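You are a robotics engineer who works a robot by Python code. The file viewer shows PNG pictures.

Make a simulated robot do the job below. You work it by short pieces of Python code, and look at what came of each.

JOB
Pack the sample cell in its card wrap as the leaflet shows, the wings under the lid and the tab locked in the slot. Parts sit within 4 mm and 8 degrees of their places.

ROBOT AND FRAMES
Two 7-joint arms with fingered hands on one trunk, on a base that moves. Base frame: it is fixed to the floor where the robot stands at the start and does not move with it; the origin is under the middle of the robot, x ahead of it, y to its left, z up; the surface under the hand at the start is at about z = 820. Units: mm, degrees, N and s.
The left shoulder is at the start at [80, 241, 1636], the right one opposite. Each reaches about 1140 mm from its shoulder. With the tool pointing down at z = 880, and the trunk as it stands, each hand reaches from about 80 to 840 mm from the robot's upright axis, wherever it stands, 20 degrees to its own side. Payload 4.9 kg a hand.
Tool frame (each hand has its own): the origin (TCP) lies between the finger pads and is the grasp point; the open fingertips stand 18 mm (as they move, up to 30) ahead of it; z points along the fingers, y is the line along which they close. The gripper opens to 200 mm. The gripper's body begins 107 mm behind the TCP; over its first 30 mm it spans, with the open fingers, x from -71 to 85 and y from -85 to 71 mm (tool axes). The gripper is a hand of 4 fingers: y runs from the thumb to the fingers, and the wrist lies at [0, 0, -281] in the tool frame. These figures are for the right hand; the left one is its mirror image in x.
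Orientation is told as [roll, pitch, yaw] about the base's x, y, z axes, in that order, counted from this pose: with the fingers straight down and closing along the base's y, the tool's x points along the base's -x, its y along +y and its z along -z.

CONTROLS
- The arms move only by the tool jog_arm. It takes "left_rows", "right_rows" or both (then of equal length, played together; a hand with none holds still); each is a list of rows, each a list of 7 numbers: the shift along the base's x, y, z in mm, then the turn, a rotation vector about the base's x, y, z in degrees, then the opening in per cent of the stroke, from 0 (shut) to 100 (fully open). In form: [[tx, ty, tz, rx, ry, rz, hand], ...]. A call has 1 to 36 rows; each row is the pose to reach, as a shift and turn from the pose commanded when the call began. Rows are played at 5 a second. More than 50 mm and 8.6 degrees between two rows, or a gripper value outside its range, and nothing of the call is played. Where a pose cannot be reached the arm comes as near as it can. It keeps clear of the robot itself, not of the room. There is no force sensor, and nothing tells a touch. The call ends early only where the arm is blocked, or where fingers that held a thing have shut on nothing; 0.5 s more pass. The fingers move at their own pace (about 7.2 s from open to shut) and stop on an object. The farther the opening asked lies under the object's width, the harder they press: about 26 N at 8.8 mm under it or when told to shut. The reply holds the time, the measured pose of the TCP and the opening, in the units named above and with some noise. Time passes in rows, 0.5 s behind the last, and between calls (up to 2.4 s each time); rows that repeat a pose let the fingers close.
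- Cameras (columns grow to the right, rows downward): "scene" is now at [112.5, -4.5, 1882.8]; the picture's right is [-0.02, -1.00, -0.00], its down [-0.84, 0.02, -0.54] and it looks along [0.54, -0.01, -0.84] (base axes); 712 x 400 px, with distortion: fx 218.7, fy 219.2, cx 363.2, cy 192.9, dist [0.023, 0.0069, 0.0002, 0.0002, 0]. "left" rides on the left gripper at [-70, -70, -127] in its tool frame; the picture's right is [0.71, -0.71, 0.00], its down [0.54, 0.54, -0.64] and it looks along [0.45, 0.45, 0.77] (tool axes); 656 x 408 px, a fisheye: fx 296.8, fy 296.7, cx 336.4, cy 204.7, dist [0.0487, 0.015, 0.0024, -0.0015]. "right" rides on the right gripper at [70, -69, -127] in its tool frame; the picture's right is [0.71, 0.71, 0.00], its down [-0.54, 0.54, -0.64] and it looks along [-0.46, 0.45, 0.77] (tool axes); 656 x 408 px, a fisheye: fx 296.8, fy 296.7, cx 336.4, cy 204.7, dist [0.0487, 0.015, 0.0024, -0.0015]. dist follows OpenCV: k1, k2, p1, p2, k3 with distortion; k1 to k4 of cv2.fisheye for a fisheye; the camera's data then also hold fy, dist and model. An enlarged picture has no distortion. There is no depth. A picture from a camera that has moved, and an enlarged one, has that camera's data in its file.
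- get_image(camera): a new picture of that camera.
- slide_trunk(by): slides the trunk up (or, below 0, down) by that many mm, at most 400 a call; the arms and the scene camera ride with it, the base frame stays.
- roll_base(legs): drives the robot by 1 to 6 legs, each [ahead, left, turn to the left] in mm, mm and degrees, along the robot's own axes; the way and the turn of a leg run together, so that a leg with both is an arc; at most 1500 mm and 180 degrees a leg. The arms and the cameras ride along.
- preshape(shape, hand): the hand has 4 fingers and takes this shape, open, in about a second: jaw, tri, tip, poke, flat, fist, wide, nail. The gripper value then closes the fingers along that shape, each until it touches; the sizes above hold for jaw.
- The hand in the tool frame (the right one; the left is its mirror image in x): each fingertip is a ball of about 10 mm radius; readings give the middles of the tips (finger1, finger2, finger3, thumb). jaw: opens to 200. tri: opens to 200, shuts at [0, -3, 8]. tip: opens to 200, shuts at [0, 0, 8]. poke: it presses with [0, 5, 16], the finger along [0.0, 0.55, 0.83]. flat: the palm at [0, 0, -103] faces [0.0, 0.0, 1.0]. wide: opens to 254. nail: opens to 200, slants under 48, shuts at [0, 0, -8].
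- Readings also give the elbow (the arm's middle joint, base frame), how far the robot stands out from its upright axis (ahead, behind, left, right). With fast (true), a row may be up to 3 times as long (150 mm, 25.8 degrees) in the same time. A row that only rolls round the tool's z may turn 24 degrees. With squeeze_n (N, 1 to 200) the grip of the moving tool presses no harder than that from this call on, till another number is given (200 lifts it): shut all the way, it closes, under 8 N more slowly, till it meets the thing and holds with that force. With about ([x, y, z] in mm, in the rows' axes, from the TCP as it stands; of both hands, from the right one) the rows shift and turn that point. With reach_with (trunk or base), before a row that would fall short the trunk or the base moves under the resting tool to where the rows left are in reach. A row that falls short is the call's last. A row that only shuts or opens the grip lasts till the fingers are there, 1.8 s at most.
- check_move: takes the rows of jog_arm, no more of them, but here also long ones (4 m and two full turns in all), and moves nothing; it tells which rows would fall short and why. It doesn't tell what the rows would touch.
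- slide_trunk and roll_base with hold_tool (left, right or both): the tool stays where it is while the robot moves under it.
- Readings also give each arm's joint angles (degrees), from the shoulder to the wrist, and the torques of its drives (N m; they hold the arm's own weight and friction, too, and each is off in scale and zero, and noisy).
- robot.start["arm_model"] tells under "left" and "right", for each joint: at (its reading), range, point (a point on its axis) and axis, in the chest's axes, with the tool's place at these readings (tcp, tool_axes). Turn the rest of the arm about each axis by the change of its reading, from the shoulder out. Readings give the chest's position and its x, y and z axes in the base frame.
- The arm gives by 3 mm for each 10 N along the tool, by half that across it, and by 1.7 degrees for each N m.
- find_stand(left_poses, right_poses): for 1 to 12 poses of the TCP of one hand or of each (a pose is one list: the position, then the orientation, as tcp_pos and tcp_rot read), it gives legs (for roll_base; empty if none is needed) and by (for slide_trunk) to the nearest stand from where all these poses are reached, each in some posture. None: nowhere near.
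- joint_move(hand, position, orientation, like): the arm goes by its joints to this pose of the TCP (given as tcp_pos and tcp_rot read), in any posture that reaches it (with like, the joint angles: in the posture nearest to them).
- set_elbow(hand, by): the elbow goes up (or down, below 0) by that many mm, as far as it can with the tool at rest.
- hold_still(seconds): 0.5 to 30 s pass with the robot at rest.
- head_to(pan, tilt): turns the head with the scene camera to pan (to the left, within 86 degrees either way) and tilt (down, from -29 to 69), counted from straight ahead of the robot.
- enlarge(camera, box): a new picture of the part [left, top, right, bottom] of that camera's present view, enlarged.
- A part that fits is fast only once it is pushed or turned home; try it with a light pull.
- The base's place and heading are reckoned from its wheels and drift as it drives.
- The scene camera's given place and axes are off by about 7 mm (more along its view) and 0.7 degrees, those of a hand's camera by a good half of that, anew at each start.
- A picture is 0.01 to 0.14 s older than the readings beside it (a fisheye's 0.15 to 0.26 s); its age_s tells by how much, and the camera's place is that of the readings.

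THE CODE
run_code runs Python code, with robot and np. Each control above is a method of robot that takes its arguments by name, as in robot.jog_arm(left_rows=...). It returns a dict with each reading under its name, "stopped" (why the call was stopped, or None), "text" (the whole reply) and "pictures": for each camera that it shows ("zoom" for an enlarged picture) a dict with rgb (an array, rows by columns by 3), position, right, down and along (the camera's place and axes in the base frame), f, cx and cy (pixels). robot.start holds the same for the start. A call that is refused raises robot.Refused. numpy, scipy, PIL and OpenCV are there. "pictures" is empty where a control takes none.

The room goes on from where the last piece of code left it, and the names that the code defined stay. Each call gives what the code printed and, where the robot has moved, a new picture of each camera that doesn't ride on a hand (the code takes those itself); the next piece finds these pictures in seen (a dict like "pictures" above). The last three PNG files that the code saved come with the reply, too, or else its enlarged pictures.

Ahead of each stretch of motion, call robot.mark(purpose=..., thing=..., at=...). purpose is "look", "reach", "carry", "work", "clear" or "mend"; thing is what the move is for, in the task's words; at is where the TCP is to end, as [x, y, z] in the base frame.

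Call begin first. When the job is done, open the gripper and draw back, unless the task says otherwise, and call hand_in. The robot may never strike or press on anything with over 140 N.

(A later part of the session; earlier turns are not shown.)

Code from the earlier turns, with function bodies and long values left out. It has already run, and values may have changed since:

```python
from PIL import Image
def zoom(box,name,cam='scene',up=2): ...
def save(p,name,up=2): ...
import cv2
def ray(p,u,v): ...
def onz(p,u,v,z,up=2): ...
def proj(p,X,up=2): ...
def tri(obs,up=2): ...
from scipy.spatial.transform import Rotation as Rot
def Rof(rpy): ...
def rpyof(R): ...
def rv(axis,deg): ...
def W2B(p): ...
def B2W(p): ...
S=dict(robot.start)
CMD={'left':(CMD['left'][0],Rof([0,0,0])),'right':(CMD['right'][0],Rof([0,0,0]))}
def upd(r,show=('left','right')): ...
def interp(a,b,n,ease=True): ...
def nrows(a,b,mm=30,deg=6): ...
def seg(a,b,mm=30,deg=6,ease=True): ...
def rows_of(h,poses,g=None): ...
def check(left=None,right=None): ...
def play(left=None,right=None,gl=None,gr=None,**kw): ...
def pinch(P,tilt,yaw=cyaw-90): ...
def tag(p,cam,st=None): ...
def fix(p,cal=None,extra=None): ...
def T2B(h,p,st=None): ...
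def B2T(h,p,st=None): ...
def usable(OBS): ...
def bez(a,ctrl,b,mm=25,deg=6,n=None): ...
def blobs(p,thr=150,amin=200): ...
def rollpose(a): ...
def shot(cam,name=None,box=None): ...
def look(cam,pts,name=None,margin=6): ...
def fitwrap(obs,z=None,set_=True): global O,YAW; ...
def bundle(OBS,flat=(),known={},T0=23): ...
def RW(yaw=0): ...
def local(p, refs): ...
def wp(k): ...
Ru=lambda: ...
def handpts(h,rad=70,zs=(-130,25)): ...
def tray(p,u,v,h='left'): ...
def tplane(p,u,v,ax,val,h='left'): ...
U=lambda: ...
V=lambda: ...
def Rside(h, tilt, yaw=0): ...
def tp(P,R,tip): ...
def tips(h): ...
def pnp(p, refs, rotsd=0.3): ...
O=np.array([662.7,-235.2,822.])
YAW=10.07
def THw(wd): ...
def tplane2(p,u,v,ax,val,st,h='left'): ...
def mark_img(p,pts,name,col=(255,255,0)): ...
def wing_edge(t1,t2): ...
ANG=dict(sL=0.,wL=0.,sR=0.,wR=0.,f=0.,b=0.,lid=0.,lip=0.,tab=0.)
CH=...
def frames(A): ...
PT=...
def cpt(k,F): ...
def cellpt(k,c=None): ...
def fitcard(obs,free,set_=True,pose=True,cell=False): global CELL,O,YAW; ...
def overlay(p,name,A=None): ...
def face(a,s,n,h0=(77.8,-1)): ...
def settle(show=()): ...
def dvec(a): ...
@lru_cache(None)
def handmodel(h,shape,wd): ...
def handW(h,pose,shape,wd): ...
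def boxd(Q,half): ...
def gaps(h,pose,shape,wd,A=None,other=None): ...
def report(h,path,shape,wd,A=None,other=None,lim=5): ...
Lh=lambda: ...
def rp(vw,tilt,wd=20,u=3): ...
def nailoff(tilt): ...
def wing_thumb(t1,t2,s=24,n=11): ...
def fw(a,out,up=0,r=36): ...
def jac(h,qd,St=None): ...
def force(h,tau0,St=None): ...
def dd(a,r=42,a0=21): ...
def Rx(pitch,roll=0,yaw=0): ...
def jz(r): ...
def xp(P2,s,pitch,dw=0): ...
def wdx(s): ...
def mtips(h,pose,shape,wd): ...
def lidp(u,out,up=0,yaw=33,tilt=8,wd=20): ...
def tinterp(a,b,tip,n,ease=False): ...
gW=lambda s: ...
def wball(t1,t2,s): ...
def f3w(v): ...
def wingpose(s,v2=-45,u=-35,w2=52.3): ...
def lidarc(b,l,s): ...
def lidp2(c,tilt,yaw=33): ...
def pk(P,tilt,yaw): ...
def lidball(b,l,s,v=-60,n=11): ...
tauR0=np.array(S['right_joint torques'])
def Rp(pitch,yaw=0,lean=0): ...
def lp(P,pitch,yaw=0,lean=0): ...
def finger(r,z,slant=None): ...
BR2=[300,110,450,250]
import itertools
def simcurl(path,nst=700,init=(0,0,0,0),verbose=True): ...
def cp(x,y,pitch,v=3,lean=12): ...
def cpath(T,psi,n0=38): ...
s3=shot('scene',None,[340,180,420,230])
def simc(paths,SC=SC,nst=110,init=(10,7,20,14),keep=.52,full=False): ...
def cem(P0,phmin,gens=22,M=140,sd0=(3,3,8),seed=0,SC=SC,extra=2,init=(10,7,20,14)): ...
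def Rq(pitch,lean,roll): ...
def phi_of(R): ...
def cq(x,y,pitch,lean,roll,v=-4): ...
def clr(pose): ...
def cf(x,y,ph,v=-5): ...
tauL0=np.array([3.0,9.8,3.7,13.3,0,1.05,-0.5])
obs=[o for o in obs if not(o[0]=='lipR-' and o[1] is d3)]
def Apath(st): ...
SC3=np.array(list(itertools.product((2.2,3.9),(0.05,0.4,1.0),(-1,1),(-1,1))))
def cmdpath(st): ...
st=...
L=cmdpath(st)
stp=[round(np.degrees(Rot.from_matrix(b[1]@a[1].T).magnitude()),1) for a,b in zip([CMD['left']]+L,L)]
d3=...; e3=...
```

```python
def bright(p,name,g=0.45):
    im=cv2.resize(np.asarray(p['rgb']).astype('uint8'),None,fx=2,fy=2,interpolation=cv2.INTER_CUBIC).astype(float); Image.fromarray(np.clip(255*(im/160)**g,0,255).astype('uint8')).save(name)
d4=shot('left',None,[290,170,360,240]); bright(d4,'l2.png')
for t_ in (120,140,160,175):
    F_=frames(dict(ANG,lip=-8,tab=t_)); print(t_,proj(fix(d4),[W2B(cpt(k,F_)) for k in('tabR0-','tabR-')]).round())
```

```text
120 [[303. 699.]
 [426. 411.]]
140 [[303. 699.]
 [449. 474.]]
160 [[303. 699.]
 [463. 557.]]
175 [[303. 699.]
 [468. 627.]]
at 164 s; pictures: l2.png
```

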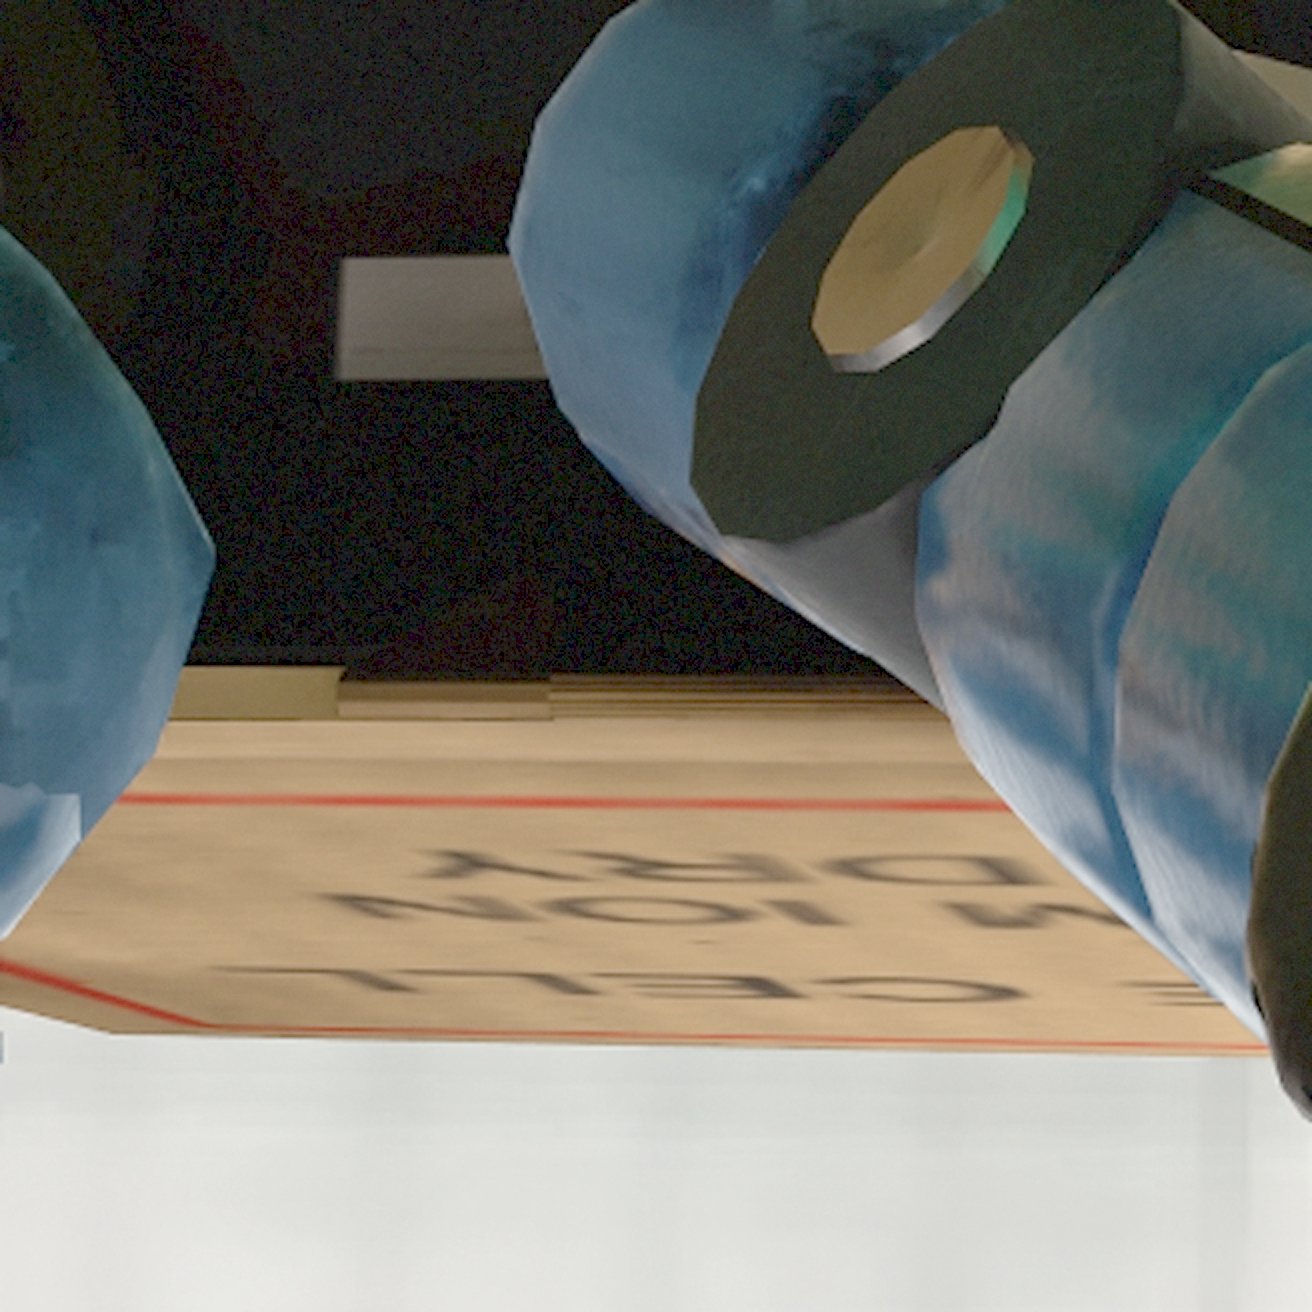

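```python
def avgshot(cam,box,n=5):
    ps=[shot(cam,None,box) for _ in range(n)]; p=dict(ps[-1]); p['rgb']=np.mean([np.asarray(q['rgb'],float) for q in ps],0); return p
def bright(p,name,g=0.45,top=160,blur=0):
    im=np.asarray(p['rgb']).astype('float32')
    if blur: im=cv2.GaussianBlur(im,(0,0),blur)
    im=cv2.resize(im,None,fx=2,fy=2,interpolation=cv2.INTER_CUBIC); Image.fromarray(np.clip(255*(np.clip(im,0,None)/top)**g,0,255).astype('uint8')).save(name)
d4=avgshot('left',[290,170,360,240]); bright(d4,'l2.png',.5,50,1.2)
for t_ in (-10,0,10,20,45,90,170,180):
    F_=frames(dict(ANG,lip=-9,tab=t_)); print(t_,proj(fix(d4),[W2B(cpt(k,F_)) for k in('tabR0-','tabR0','tabR-','tabR')]).round().tolist())
e4=shot('right','r2.png',[380,140,430,190])
for t_ in (0,20):
    F_=frames(dict(ANG,lip=-9,tab=t_)); print(t_,proj(fix(e4),[W2B(cpt(k,F_)) for k in('lipR-','tabR0-','tabR0','tabR-','tabR')]).round().tolist())
s3=shot('scene','s2.png',[340,180,420,230])
```

```text
-10 [[303.0, 712.0], [304.0, 649.0], [295.0, 760.0], [293.0, 693.0]]
0 [[303.0, 712.0], [304.0, 649.0], [293.0, 706.0], [294.0, 638.0]]
10 [[303.0, 712.0], [304.0, 649.0], [293.0, 651.0], [298.0, 585.0]]
20 [[303.0, 712.0], [304.0, 649.0], [297.0, 598.0], [305.0, 536.0]]
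45 [[303.0, 712.0], [304.0, 649.0], [318.0, 481.0], [333.0, 437.0]]
90 [[303.0, 712.0], [304.0, 649.0], [381.0, 386.0], [400.0, 391.0]]
170 [[303.0, 712.0], [304.0, 649.0], [467.0, 611.0], [469.0, 670.0]]
180 [[303.0, 712.0], [304.0, 649.0], [469.0, 659.0], [468.0, 719.0]]
0 [[656.0, 187.0], [565.0, 717.0], [545.0, 674.0], [773.0, 655.0], [752.0, 613.0]]
20 [[656.0, 187.0], [565.0, 717.0], [545.0, 674.0], [735.0, 589.0], [700.0, 557.0]]
at 164 s; pictures: l2.png, r2.png, s2.png
```

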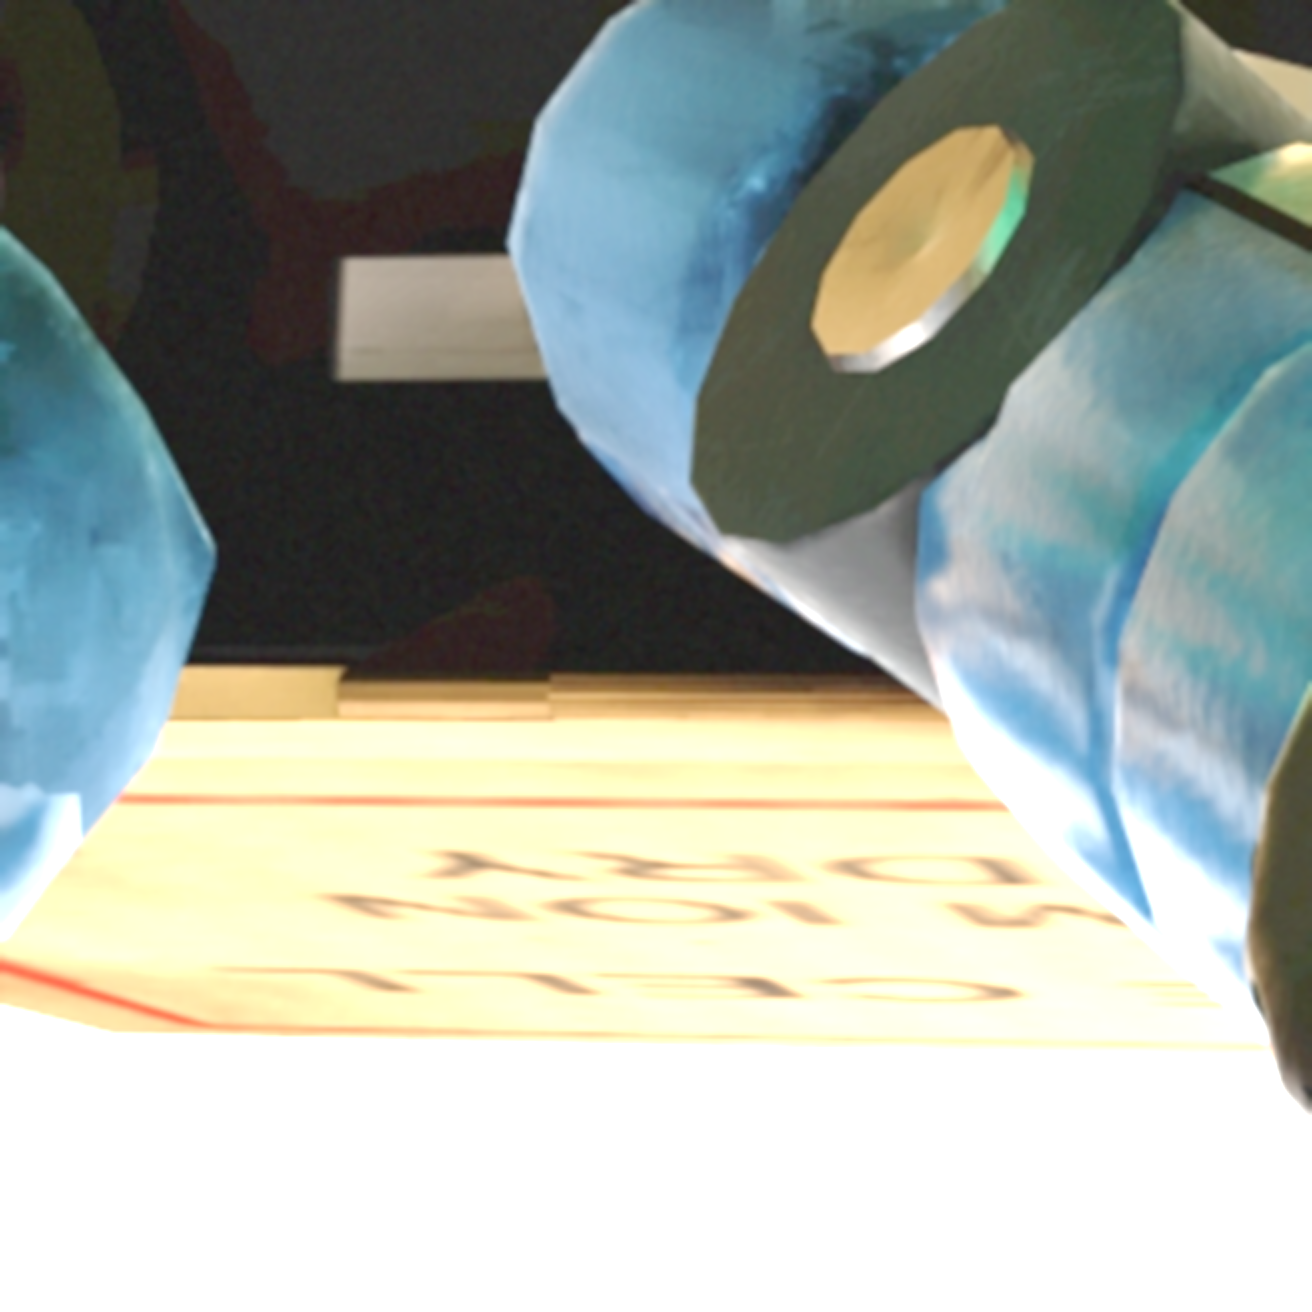

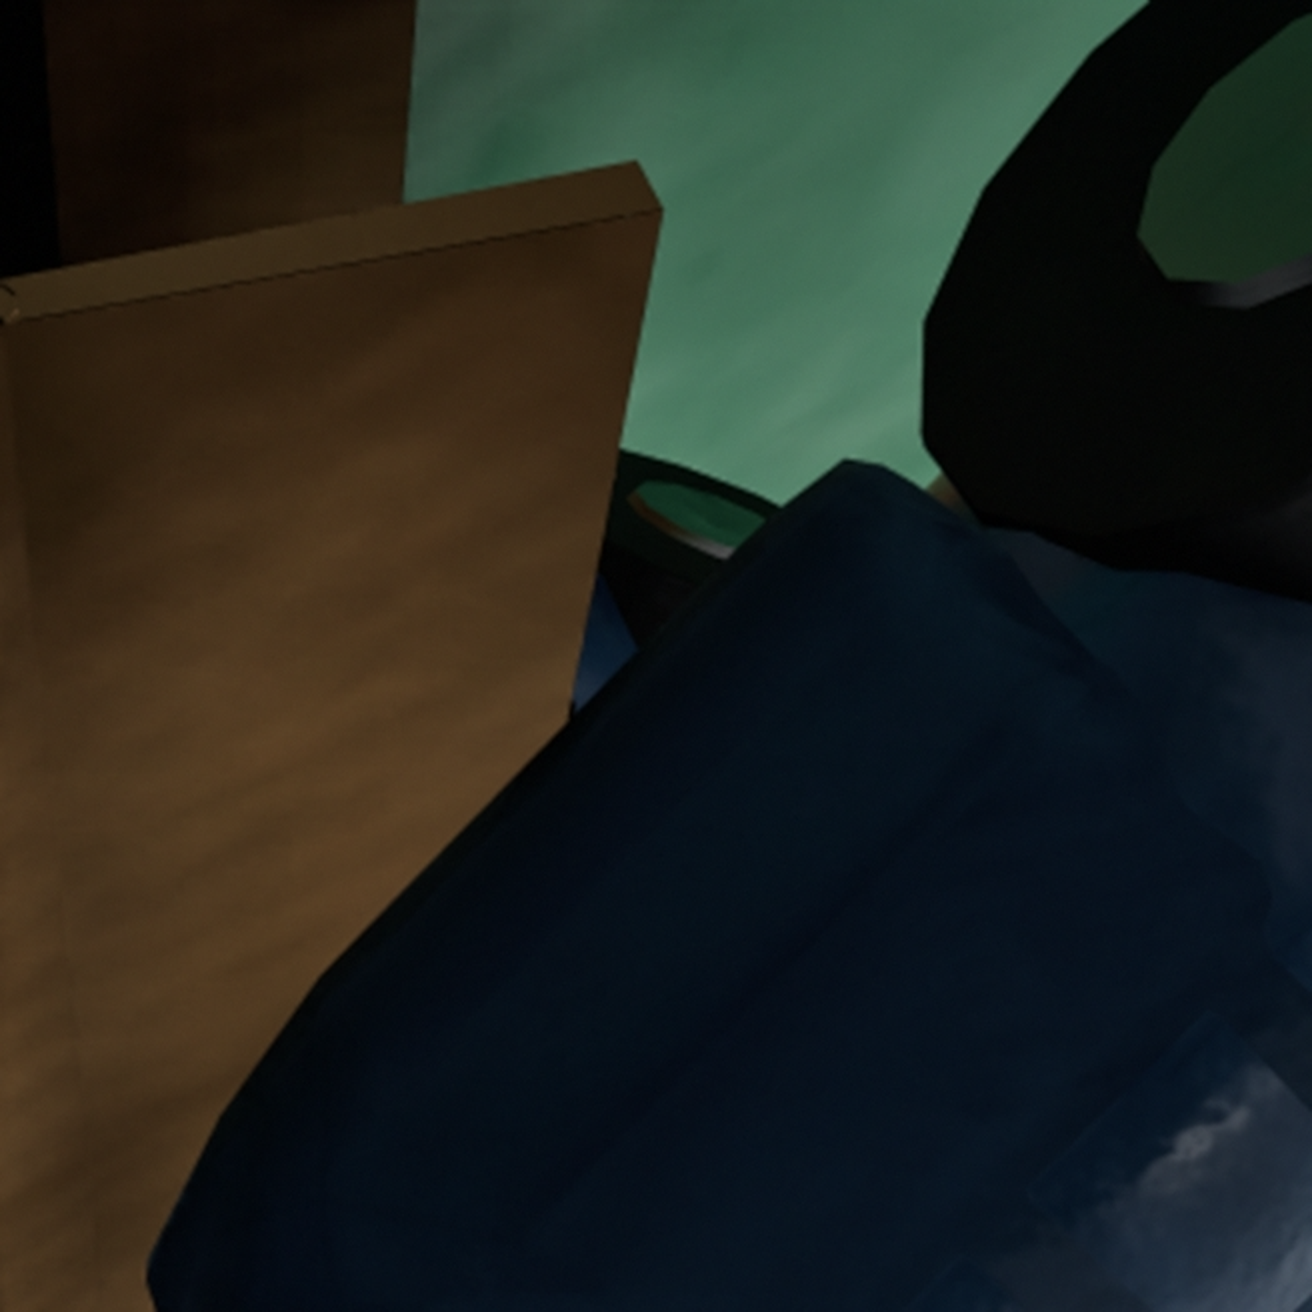

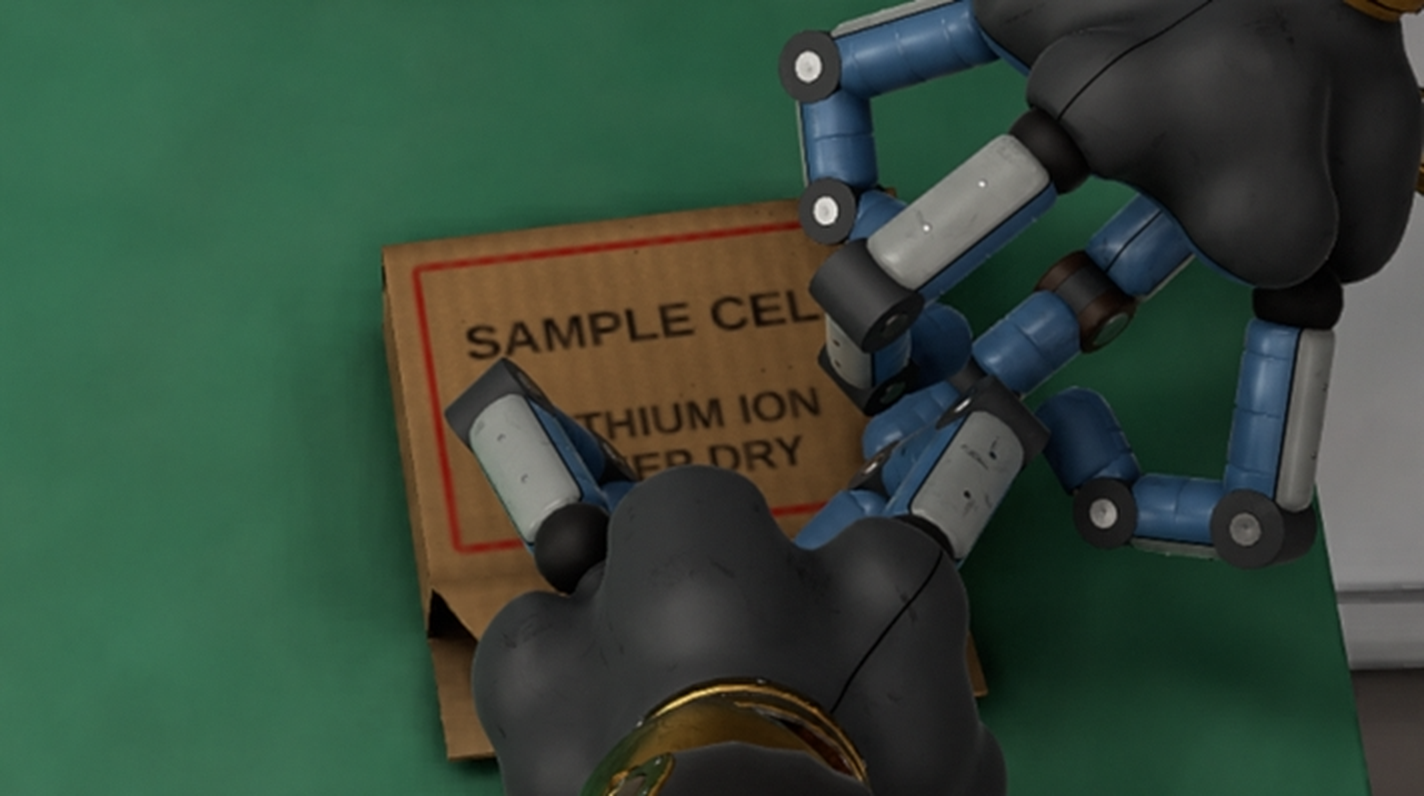

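```python
print(Rot.from_matrix(CMD['left'][1]@Rq(39.3,12.2,-60).T).magnitude())
WP=np.array([(14,18,-1),(21,22,6),(29,21,15),(36,15,24),(39,6,32),(36,-3,38),(29,-8,41),(22,-9,42)],float)
L=[cq(x,y,39.5+i*.5,12-i*.25,-60+i*0.6,v) for i,(x,y,v) in enumerate(WP,1)]
print([np.round(clr(p_)).tolist() for p_ in L]); report('left',L[2:],'poke',20,dict(ANG,lip=15,tab=85),None,lim=4)
robot.mark(purpose='reach',thing='lip of the lid',at=list(map(float,L[-1][0])))
r=play(left=L)
print(tips('left')); tauL0=np.array(S['left_joint torques'])
s3=shot('scene',None,[340,180,420,230]); e3=shot('right','r2.png',BR2); d3=shot('left','l2.png',[200,70,440,280])
```

```text
0.0016347131771117203
[[14.0, 24.0, 22.0, 20.0], [19.0, 22.0, 18.0, 16.0], [25.0, 26.0, 21.0, 17.0], [32.0, 35.0, 29.0, 22.0], [35.0, 45.0, 38.0, 31.0], [33.0, 50.0, 46.0, 39.0], [27.0, 46.0, 49.0, 44.0], [21.0, 40.0, 47.0, 45.0]]
left th.tip-tab -1.0@0; th.tip-lip 2.0@0; th.dist-tab 3.0@0
t 166.2 stopped: None
left pos [566.8, -219.4, 879.9] rot [36.4, 27.4, -115.9] w 0.1 err [-0.8  1.3 -1.2]
  tips [[-35.0, -0.5, -39.2], [0.0, 33.8, -37.8], [34.4, 0.1, -38.8], [-0.3, -0.5, 8.3]]
  q [-25.6, -12.0, -18.4, 111.6, -32.9, -65.9, 1.9] tau [2.16, 5.2, 2.11, 13.45, -1.09, 1.58, -0.41] elbow [22.4, -11.1, 1049.8]
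[array([-134.2,   24.3,   69.5]), array([-98.2,  21.8, 102.7]), array([-92.3,  69.6, 101.5]), array([-80.8,  41.4,  51.6])]
at 166 s; pictures: scene, r2.png, l2.png
```

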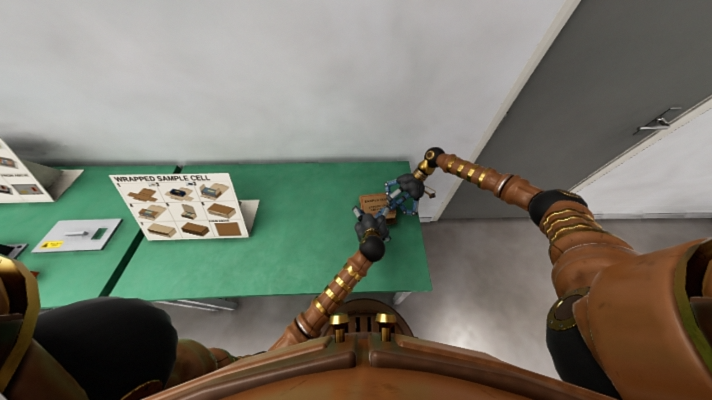

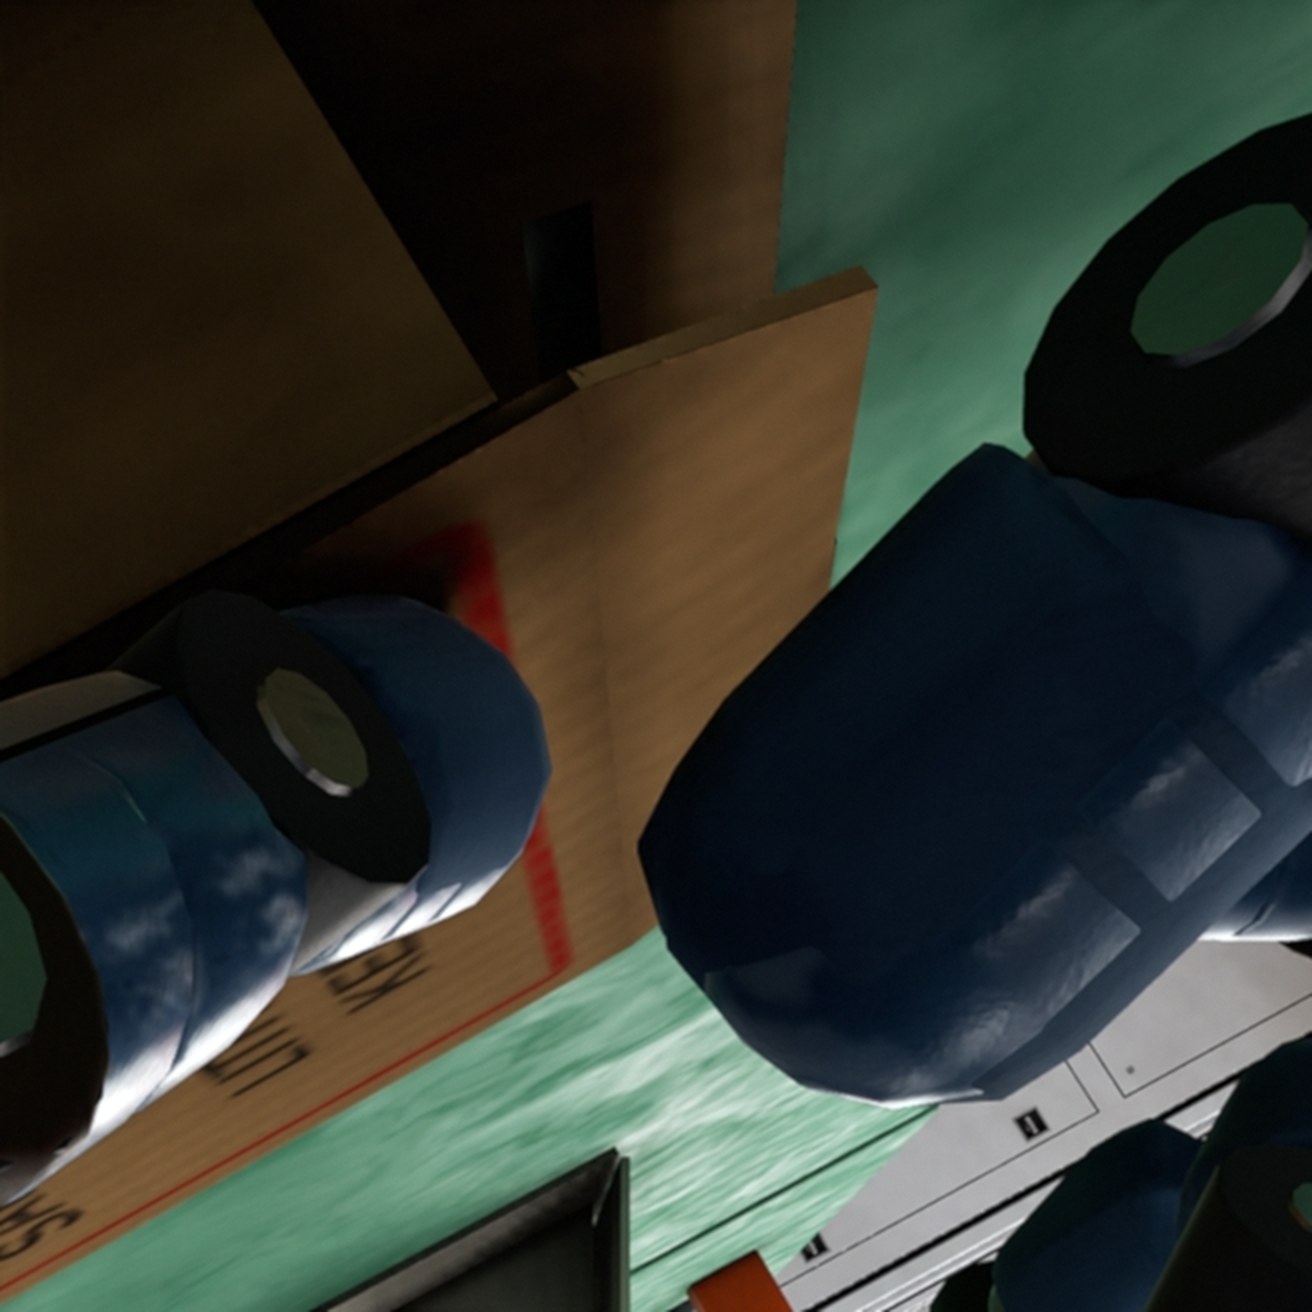

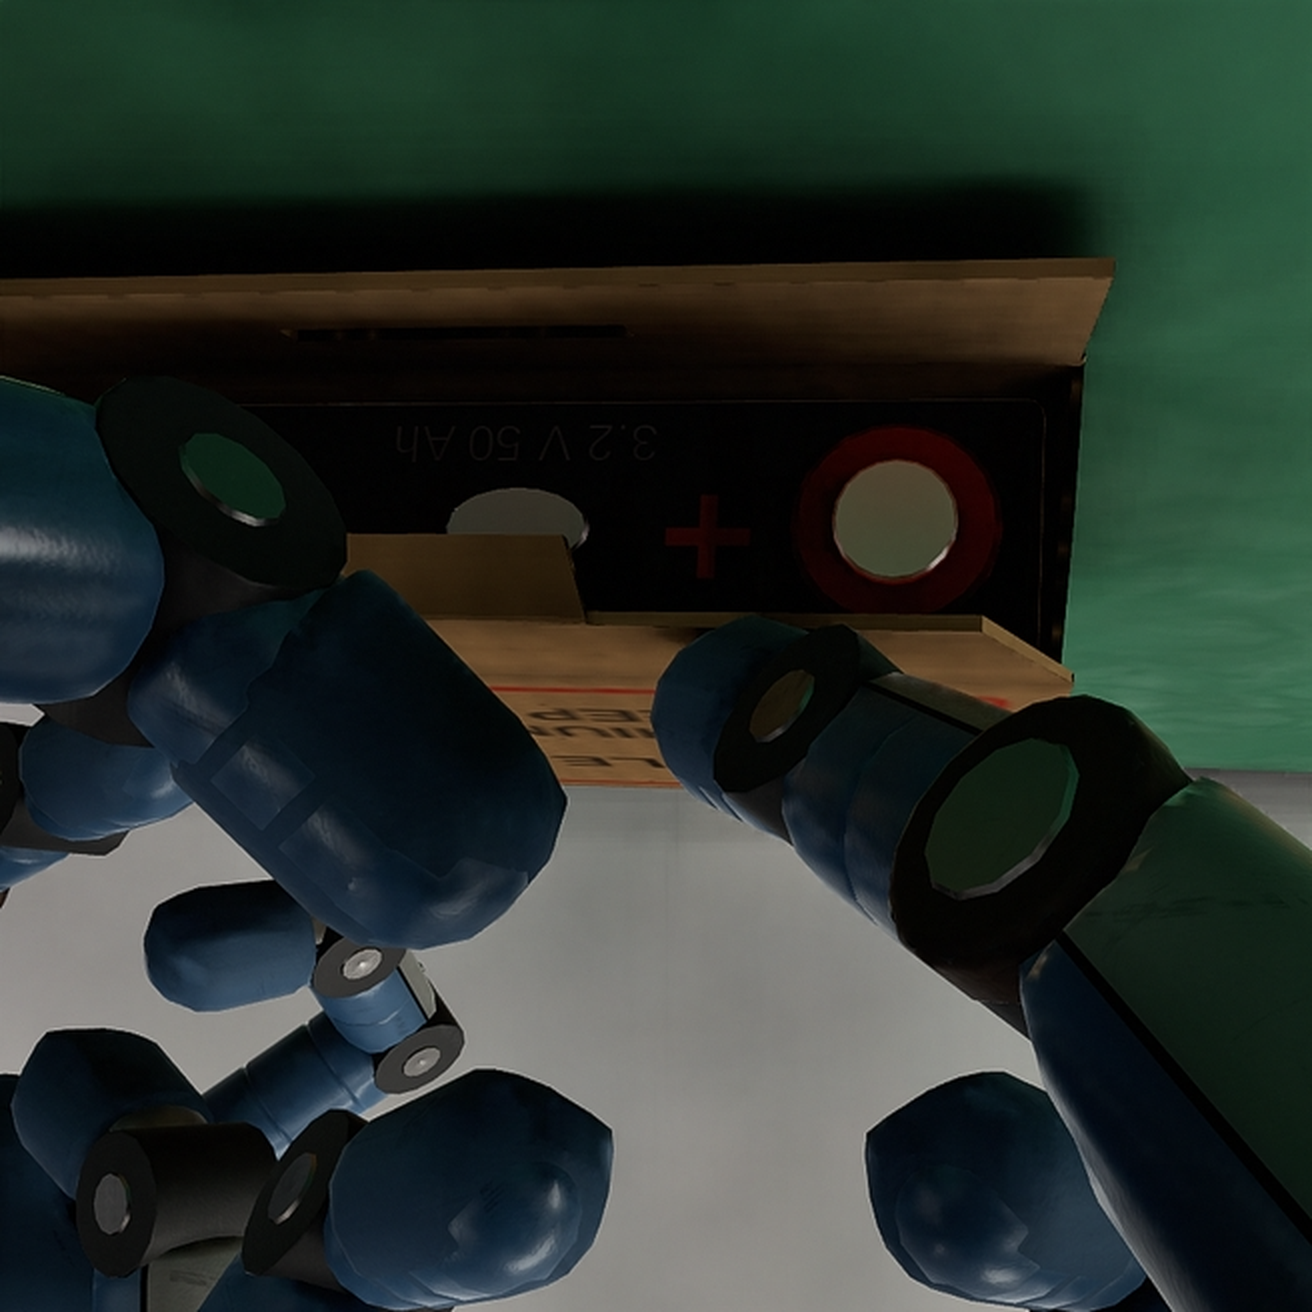

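```python
ANG.update(lip=0,tab=85)
d4=shot('left','l3.png',[285,150,335,200])
obs=[('lipR-',e3,(877,289)),('lidR-',e3,(579,390)),('sRf-',e3,(497,401)),('slot1',e3,(593,201)),('slot2',e3,(524,222)),
 ('tabL0-',d3,(585,624)),('tabL-',d3,(564,536)),('lipL-',d3,(981,631)),('lidL-',d3,(1073,682)),('fL',d3,(1113,277)),('fL-',d3,(1116,259)),('backL-',s3,(382,247))]
fitcard(obs,['lip','tab','f','b','lid'],pose=True,set_=False)
for t_ in (60,70,80,90,100):
    F_=frames(dict(ANG,lip=0,tab=t_)); q_=proj(fix(d4),[W2B(cpt(k,F_)) for k in('tabL0-','tabL-','tabL')]); print(t_,q_[0].round(),(q_[1:]-q_[0]).round().tolist())
```

```text
pose d [-1.5  0.2 -0.3] cell [ 3.6  0.2 -0.3] {'lip': (1.7, 0.9), 'tab': (78.8, 10.3), 'f': (10.4, 0.7), 'b': (88.1, 0.4), 'lid': (93.2, 0.4)} cam shifts {('right', 166.2): array([0.4, 0.5, 1.6]), ('left', 166.2): array([0.6, 1.3, 0.3]), ('scene', 166.2): array([-0.1, -0.3, -0.1])} worst slot2 2.2
60 [473. 471.] [[-104.0, -289.0], [-88.0, -301.0]]
70 [473. 471.] [[-91.0, -300.0], [-75.0, -301.0]]
80 [473. 471.] [[-78.0, -302.0], [-62.0, -293.0]]
90 [473. 471.] [[-65.0, -296.0], [-49.0, -277.0]]
100 [473. 471.] [[-52.0, -282.0], [-38.0, -255.0]]
at 166 s; pictures: l3.png
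```

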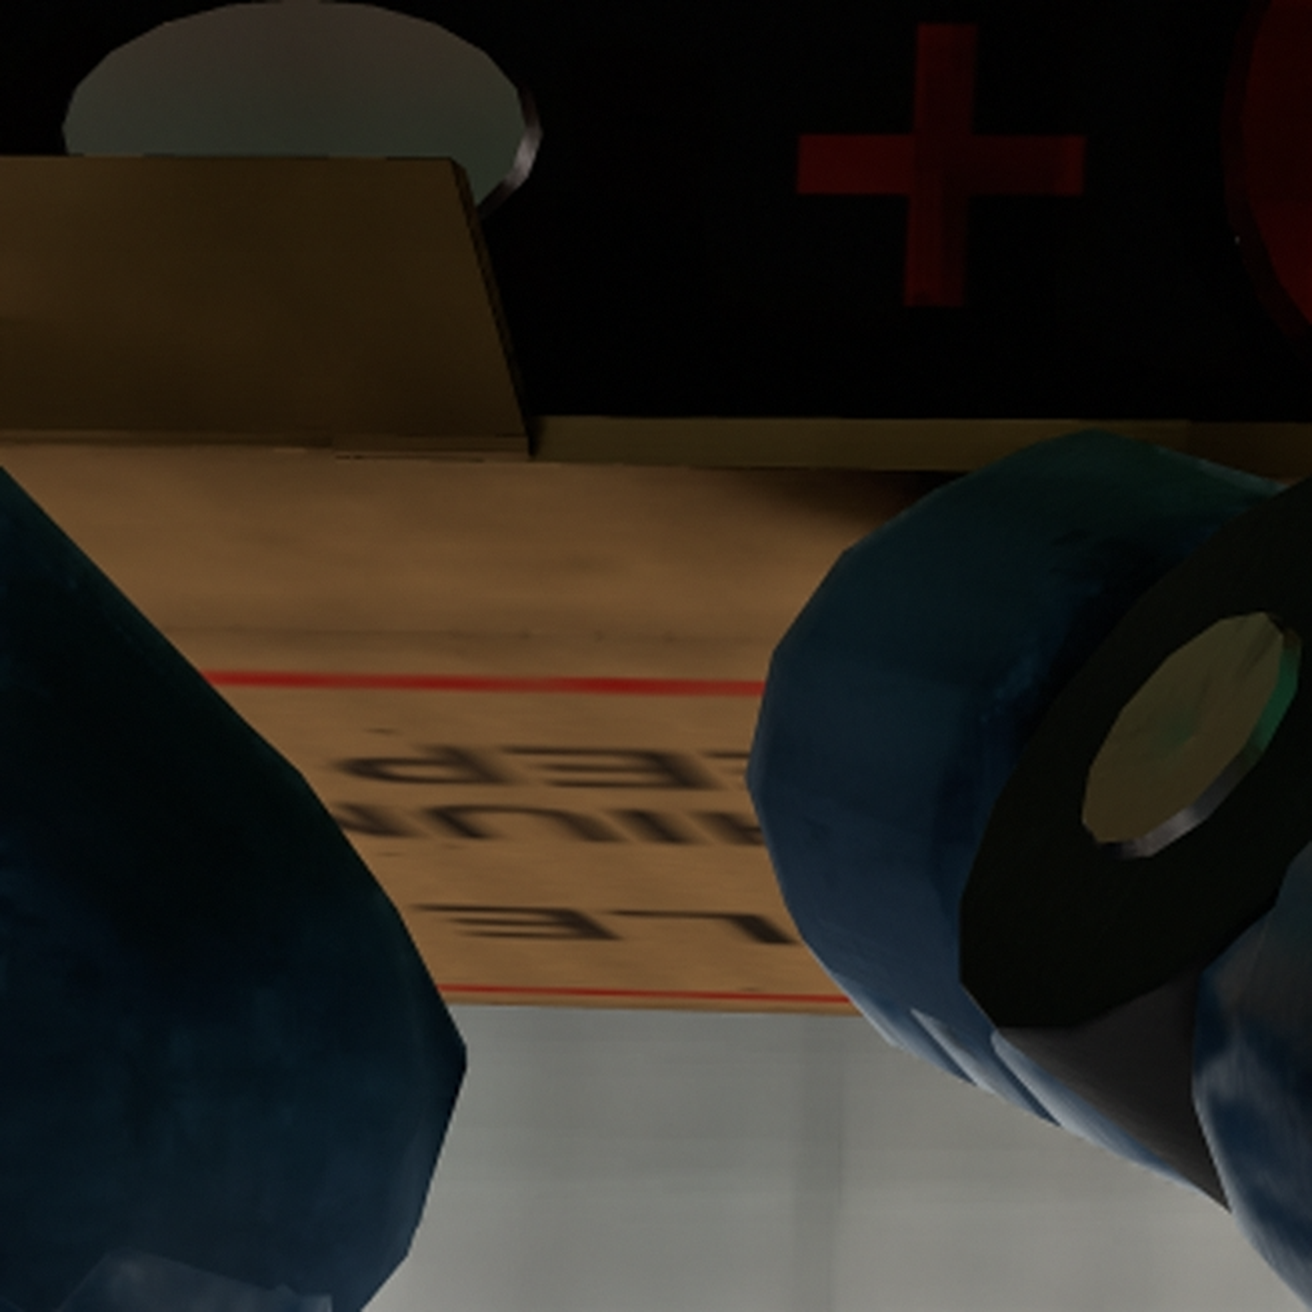

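```python
fitcard(obs,['lip','f','b','lid'],pose=True); ANG['tab']=82.; print(O,YAW,frames(ANG)['lip'][0])
HG=np.array([-56.2,41.9])
OL=(43.5,10,-55)
def lipball(a,s=17,n=10.3): a=np.radians(a); return s*np.cos(a)+n*np.sin(a), s*np.sin(a)-n*np.cos(a)
L=[cq(*lipball(a,s),*OL,42) for a,s in ((12,20),(28,19),(46,18),(64,17.5),(80,17),(93,17),(101,17))]
Ro=('right',(np.array(S['right_tcp_pos']),Rof(S['right_tcp_rot'])),'poke',20); P2_,R2_,_=handW(*Ro)
print([np.round(clr(p_)).tolist() for p_ in L])
pR,RR=CMD['right']
robot.mark(purpose='work',thing='lip of the lid',at=list(map(float,L[-1][0])))
r=play(left=L,right=[(pR+[0,0,2],RR),(pR+[0,0,4],RR)])
print(tips('left'),force('left',tauL0),force('right',tauR0))
e3=shot('right','r2.png',[280,90,440,250]); d3=shot('left','l2.png',[200,70,440,280])
```

```text
pose d [-1.6  0.2 -0.3] cell [ 3.6  0.2 -0.3] {'lip': (1.7, 0.9), 'f': (10.5, 0.7), 'b': (88.1, 0.4), 'lid': (93.2, 0.4)} cam shifts {('right', 166.2): array([0.4, 0.5, 1.5]), ('left', 166.2): array([0.4, 1.3, 0.4]), ('scene', 166.2): array([-0.1, -0.3, -0.1])} worst slot2 2.2
[ 659.7 -236.1  822. ] 15.85922324271415 [-56.6   0.   41.6]
[[21.0, 36.0, 43.0, 42.0], [21.0, 34.0, 39.0, 36.0], [20.0, 31.0, 33.0, 30.0], [18.0, 27.0, 27.0, 25.0], [16.0, 23.0, 24.0, 21.0], [13.0, 20.0, 21.0, 18.0], [11.0, 17.0, 20.0, 17.0]]
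t 168.1 stopped: None
left pos [582.4, -216.1, 853.0] rot [36.6, 26.9, -115.9] w 0.1 err [-0.8 -0.6 -0.4]
  tips [[-35.0, -0.5, -39.2], [0.0, 33.8, -37.8], [34.4, 0.1, -38.8], [-1.1, -6.1, 11.1]]
  q [-24.8, -11.0, -17.4, 107.0, -32.1, -61.8, 2.7] tau [3.45, 6.6, 4.0, 13.47, -1.7, 1.21, -0.52] elbow [33.5, -13.2, 1052.4]
right pos [645.1, -305.5, 878.3] rot [41.5, 0.1, 44.2] w 0.1 err [ 0.3 -1.8  7.9]
  tips [[34.1, 0.4, -37.9], [0.3, 34.7, -38.0], [-34.5, -0.1, -39.0], [1.2, 2.0, 7.6]]
  q [47.9, 57.5, -103.7, 74.7, 103.8, -74.4, -102.0] tau [0.09, 18.01, 5.34, -0.35, -1.34, 0.72, -0.07] elbow [480.7, -685.9, 1244.5]
[array([-116.8,   22.4,   43. ]), array([-80.7,  20.3,  76. ]), array([-75. ,  68.1,  74.4]), array([-64.5,  42.7,  19.3])] (array([ 2.4,  1.8, -0.1]), array([-0.3,  0.7,  0. , -0.1,  0. , -0.2, -0.1])) (array([  0.8,   2.1, -17.9]), array([ 0.8, -2.1,  0.9, -0.3, -0. , -0.1, -0.2]))
at 168 s; pictures: scene, r2.png, l2.png
```

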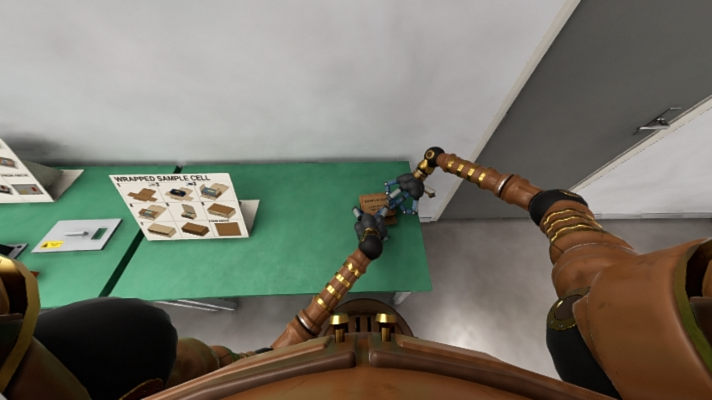

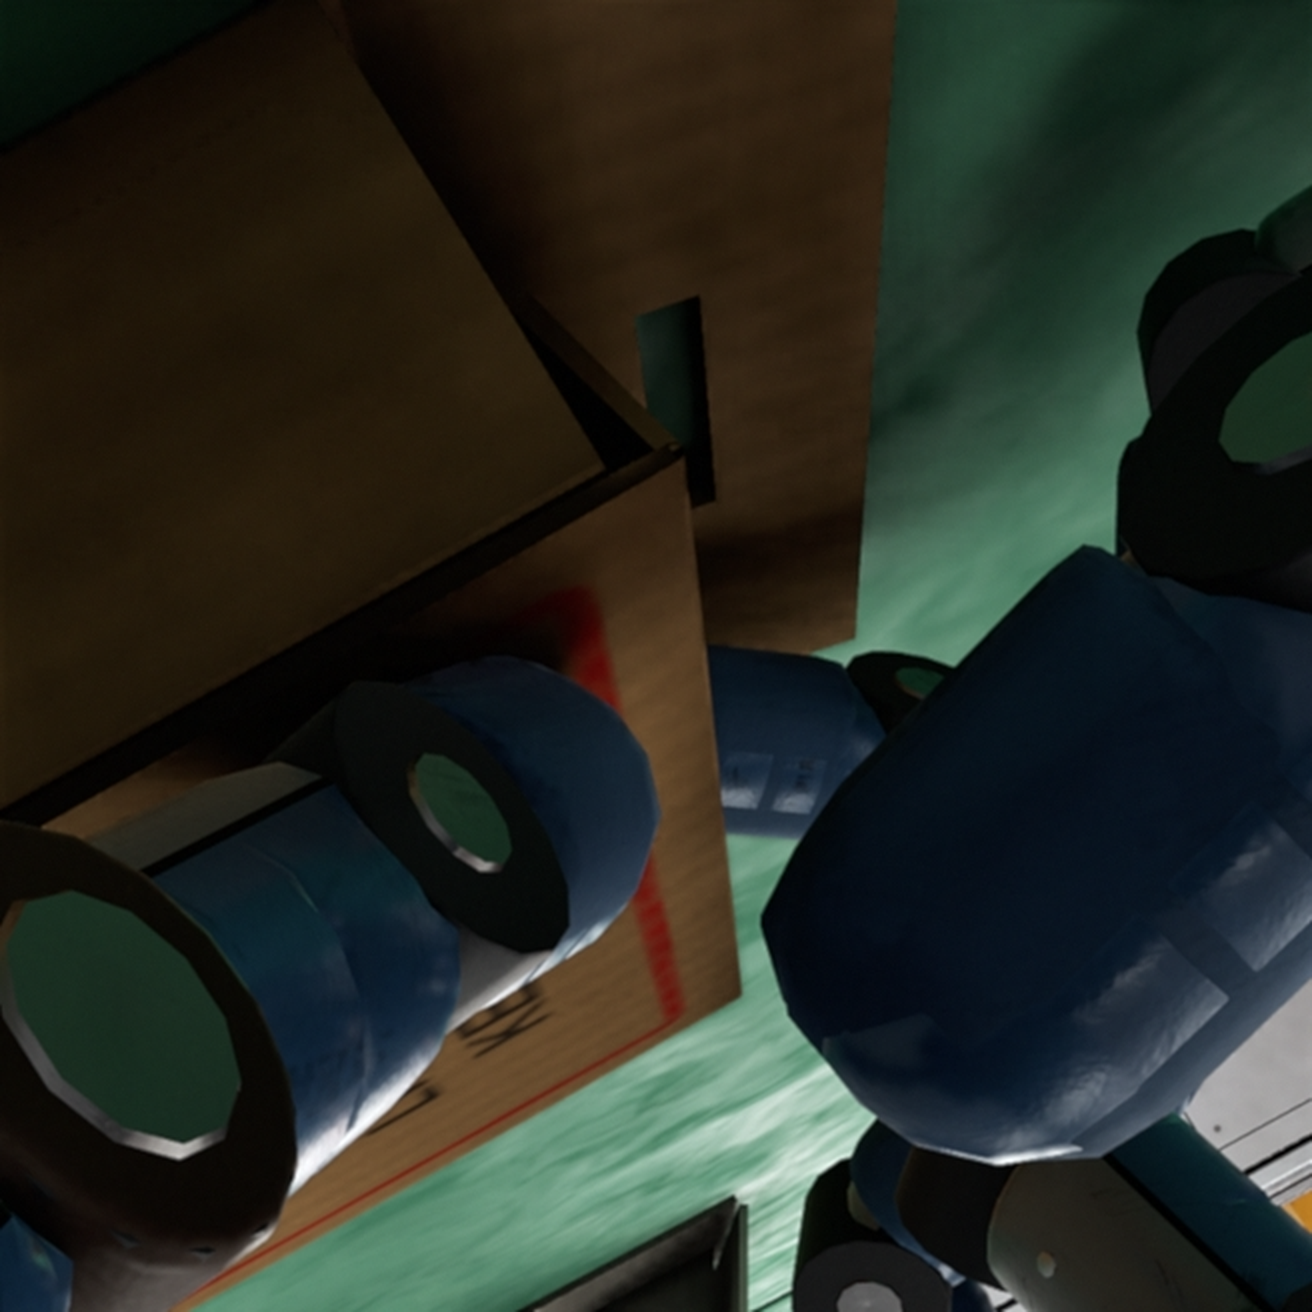

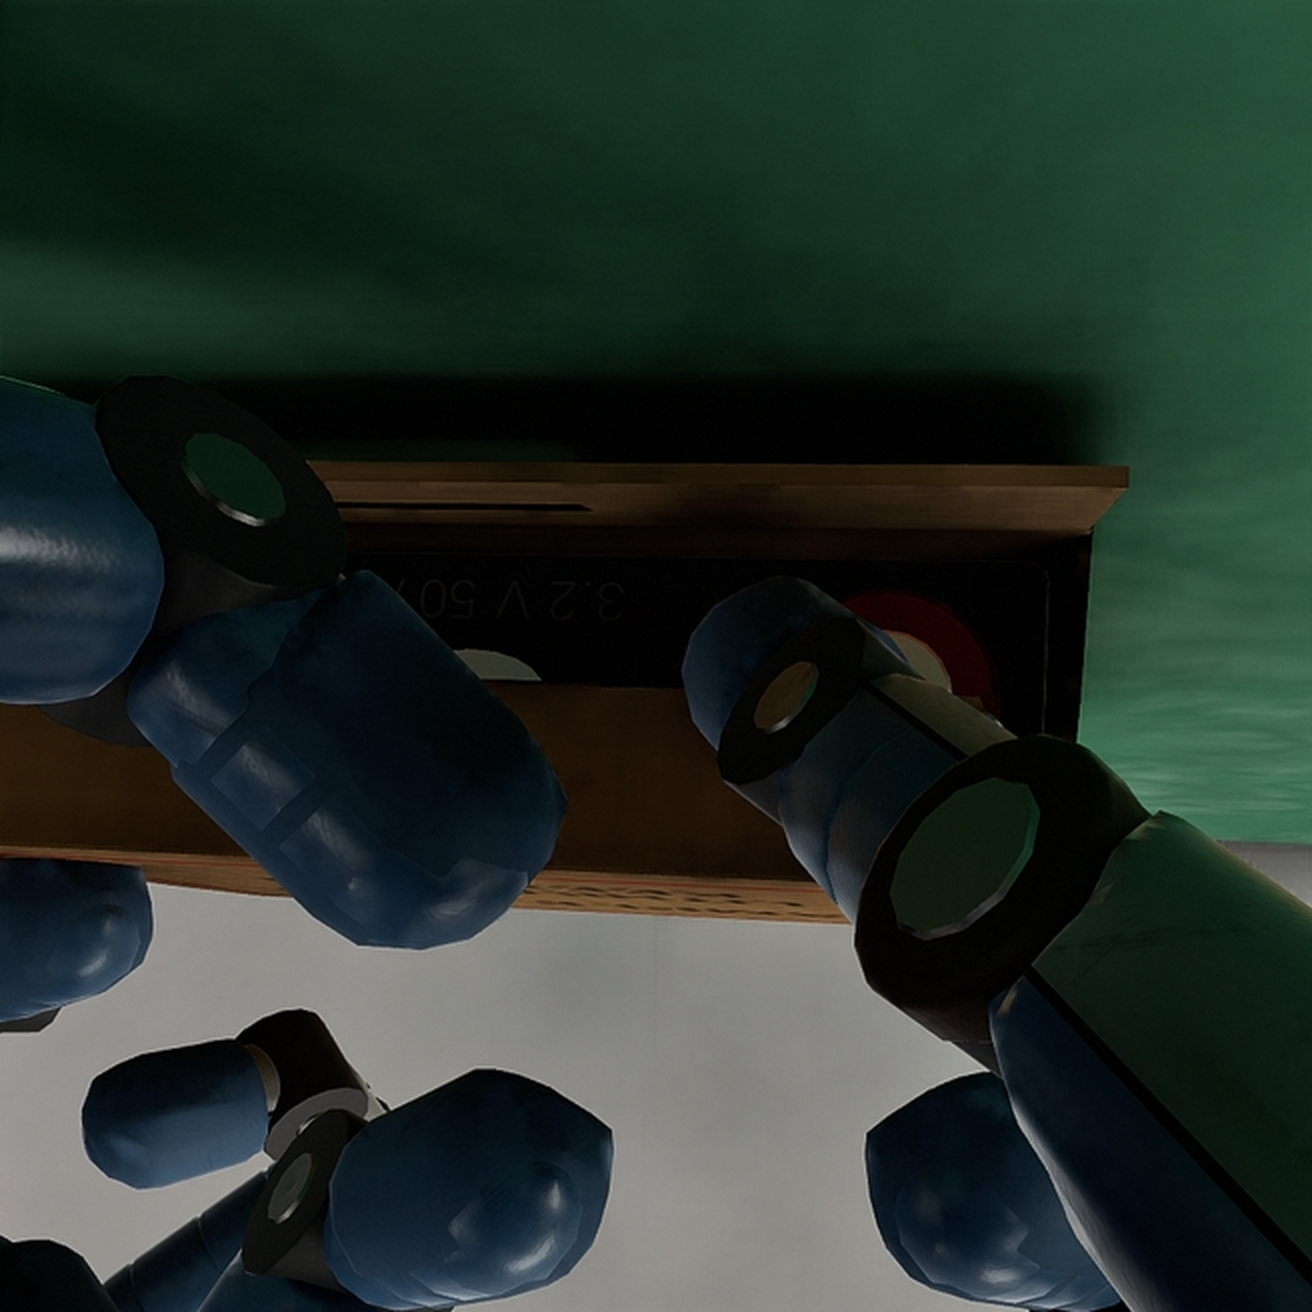

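```python
print(PT, CH)
p=avgshot('scene',[310,165,440,245]); bright(p,'a.png',g=0.7,top=230)
p=avgshot('right',[280,90,440,250]); bright(p,'b.png',g=0.6,top=220)
p=avgshot('left',[200,70,440,280]); bright(p,'c.png',g=0.6,top=220)
```

```text
{'fR': ('f', 42.6, -77.1), 'fL': ('f', 42.6, 77.1), 'bFR': ('base', 0, -77.8), 'bFL': ('base', 0, 77.8), 'bBR': ('base', 106.4, -77.8), 'bBL': ('base', 106.4, 77.8), 'wRf': ('wR', 44.5, -44.8), 'wRb': ('wR', 44.5, 44.9), 'wLf': ('wL', 44.5, -44.8), 'wLb': ('wL', 44.5, 44.9), 'sRf': ('sR', 41.2, -53), 'sRb': ('sR', 41.2, 52.8), 'sLf': ('sL', 41.2, -53), 'sLb': ('sL', 41.2, 52.8), 'backL': ('b', 45.2, 77.4), 'backR': ('b', 45.2, -77.4), 'lidL': ('lid', 111.3, 77.5), 'lidR': ('lid', 111.3, -77.5), 'lipL': ('lip', 22.8, 65.6), 'lipR': ('lip', 22.8, -65.6), 'tabL0': ('lip', 22.8, 19.9), 'tabR0': ('lip', 22.8, -19.9), 'tabL': ('tab', 9.2, 17.2), 'tabR': ('tab', 9.2, -17.2), 'slot1': ('f', 25, -21.7), 'slot2': ('f', 19, -21.7), 'slot3': ('f', 19, 21.7), 'slot4': ('f', 25, 21.7)} {'L': ((0, 1), 77.8, [('sL', 41.2), ('wL', 44.5)]), 'R': ((0, -1), 77.8, [('sR', 41.2), ('wR', 44.5)]), 'F': ((-1, 0), 53.2, [('f', 42.6)]), 'B': ((1, 0), 53.2, [('b', 45.2), ('lid', 111.3), ('lip', 22.8), ('tab', 9.2)])}
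at 168 s; pictures: a.png, b.png, c.png
```

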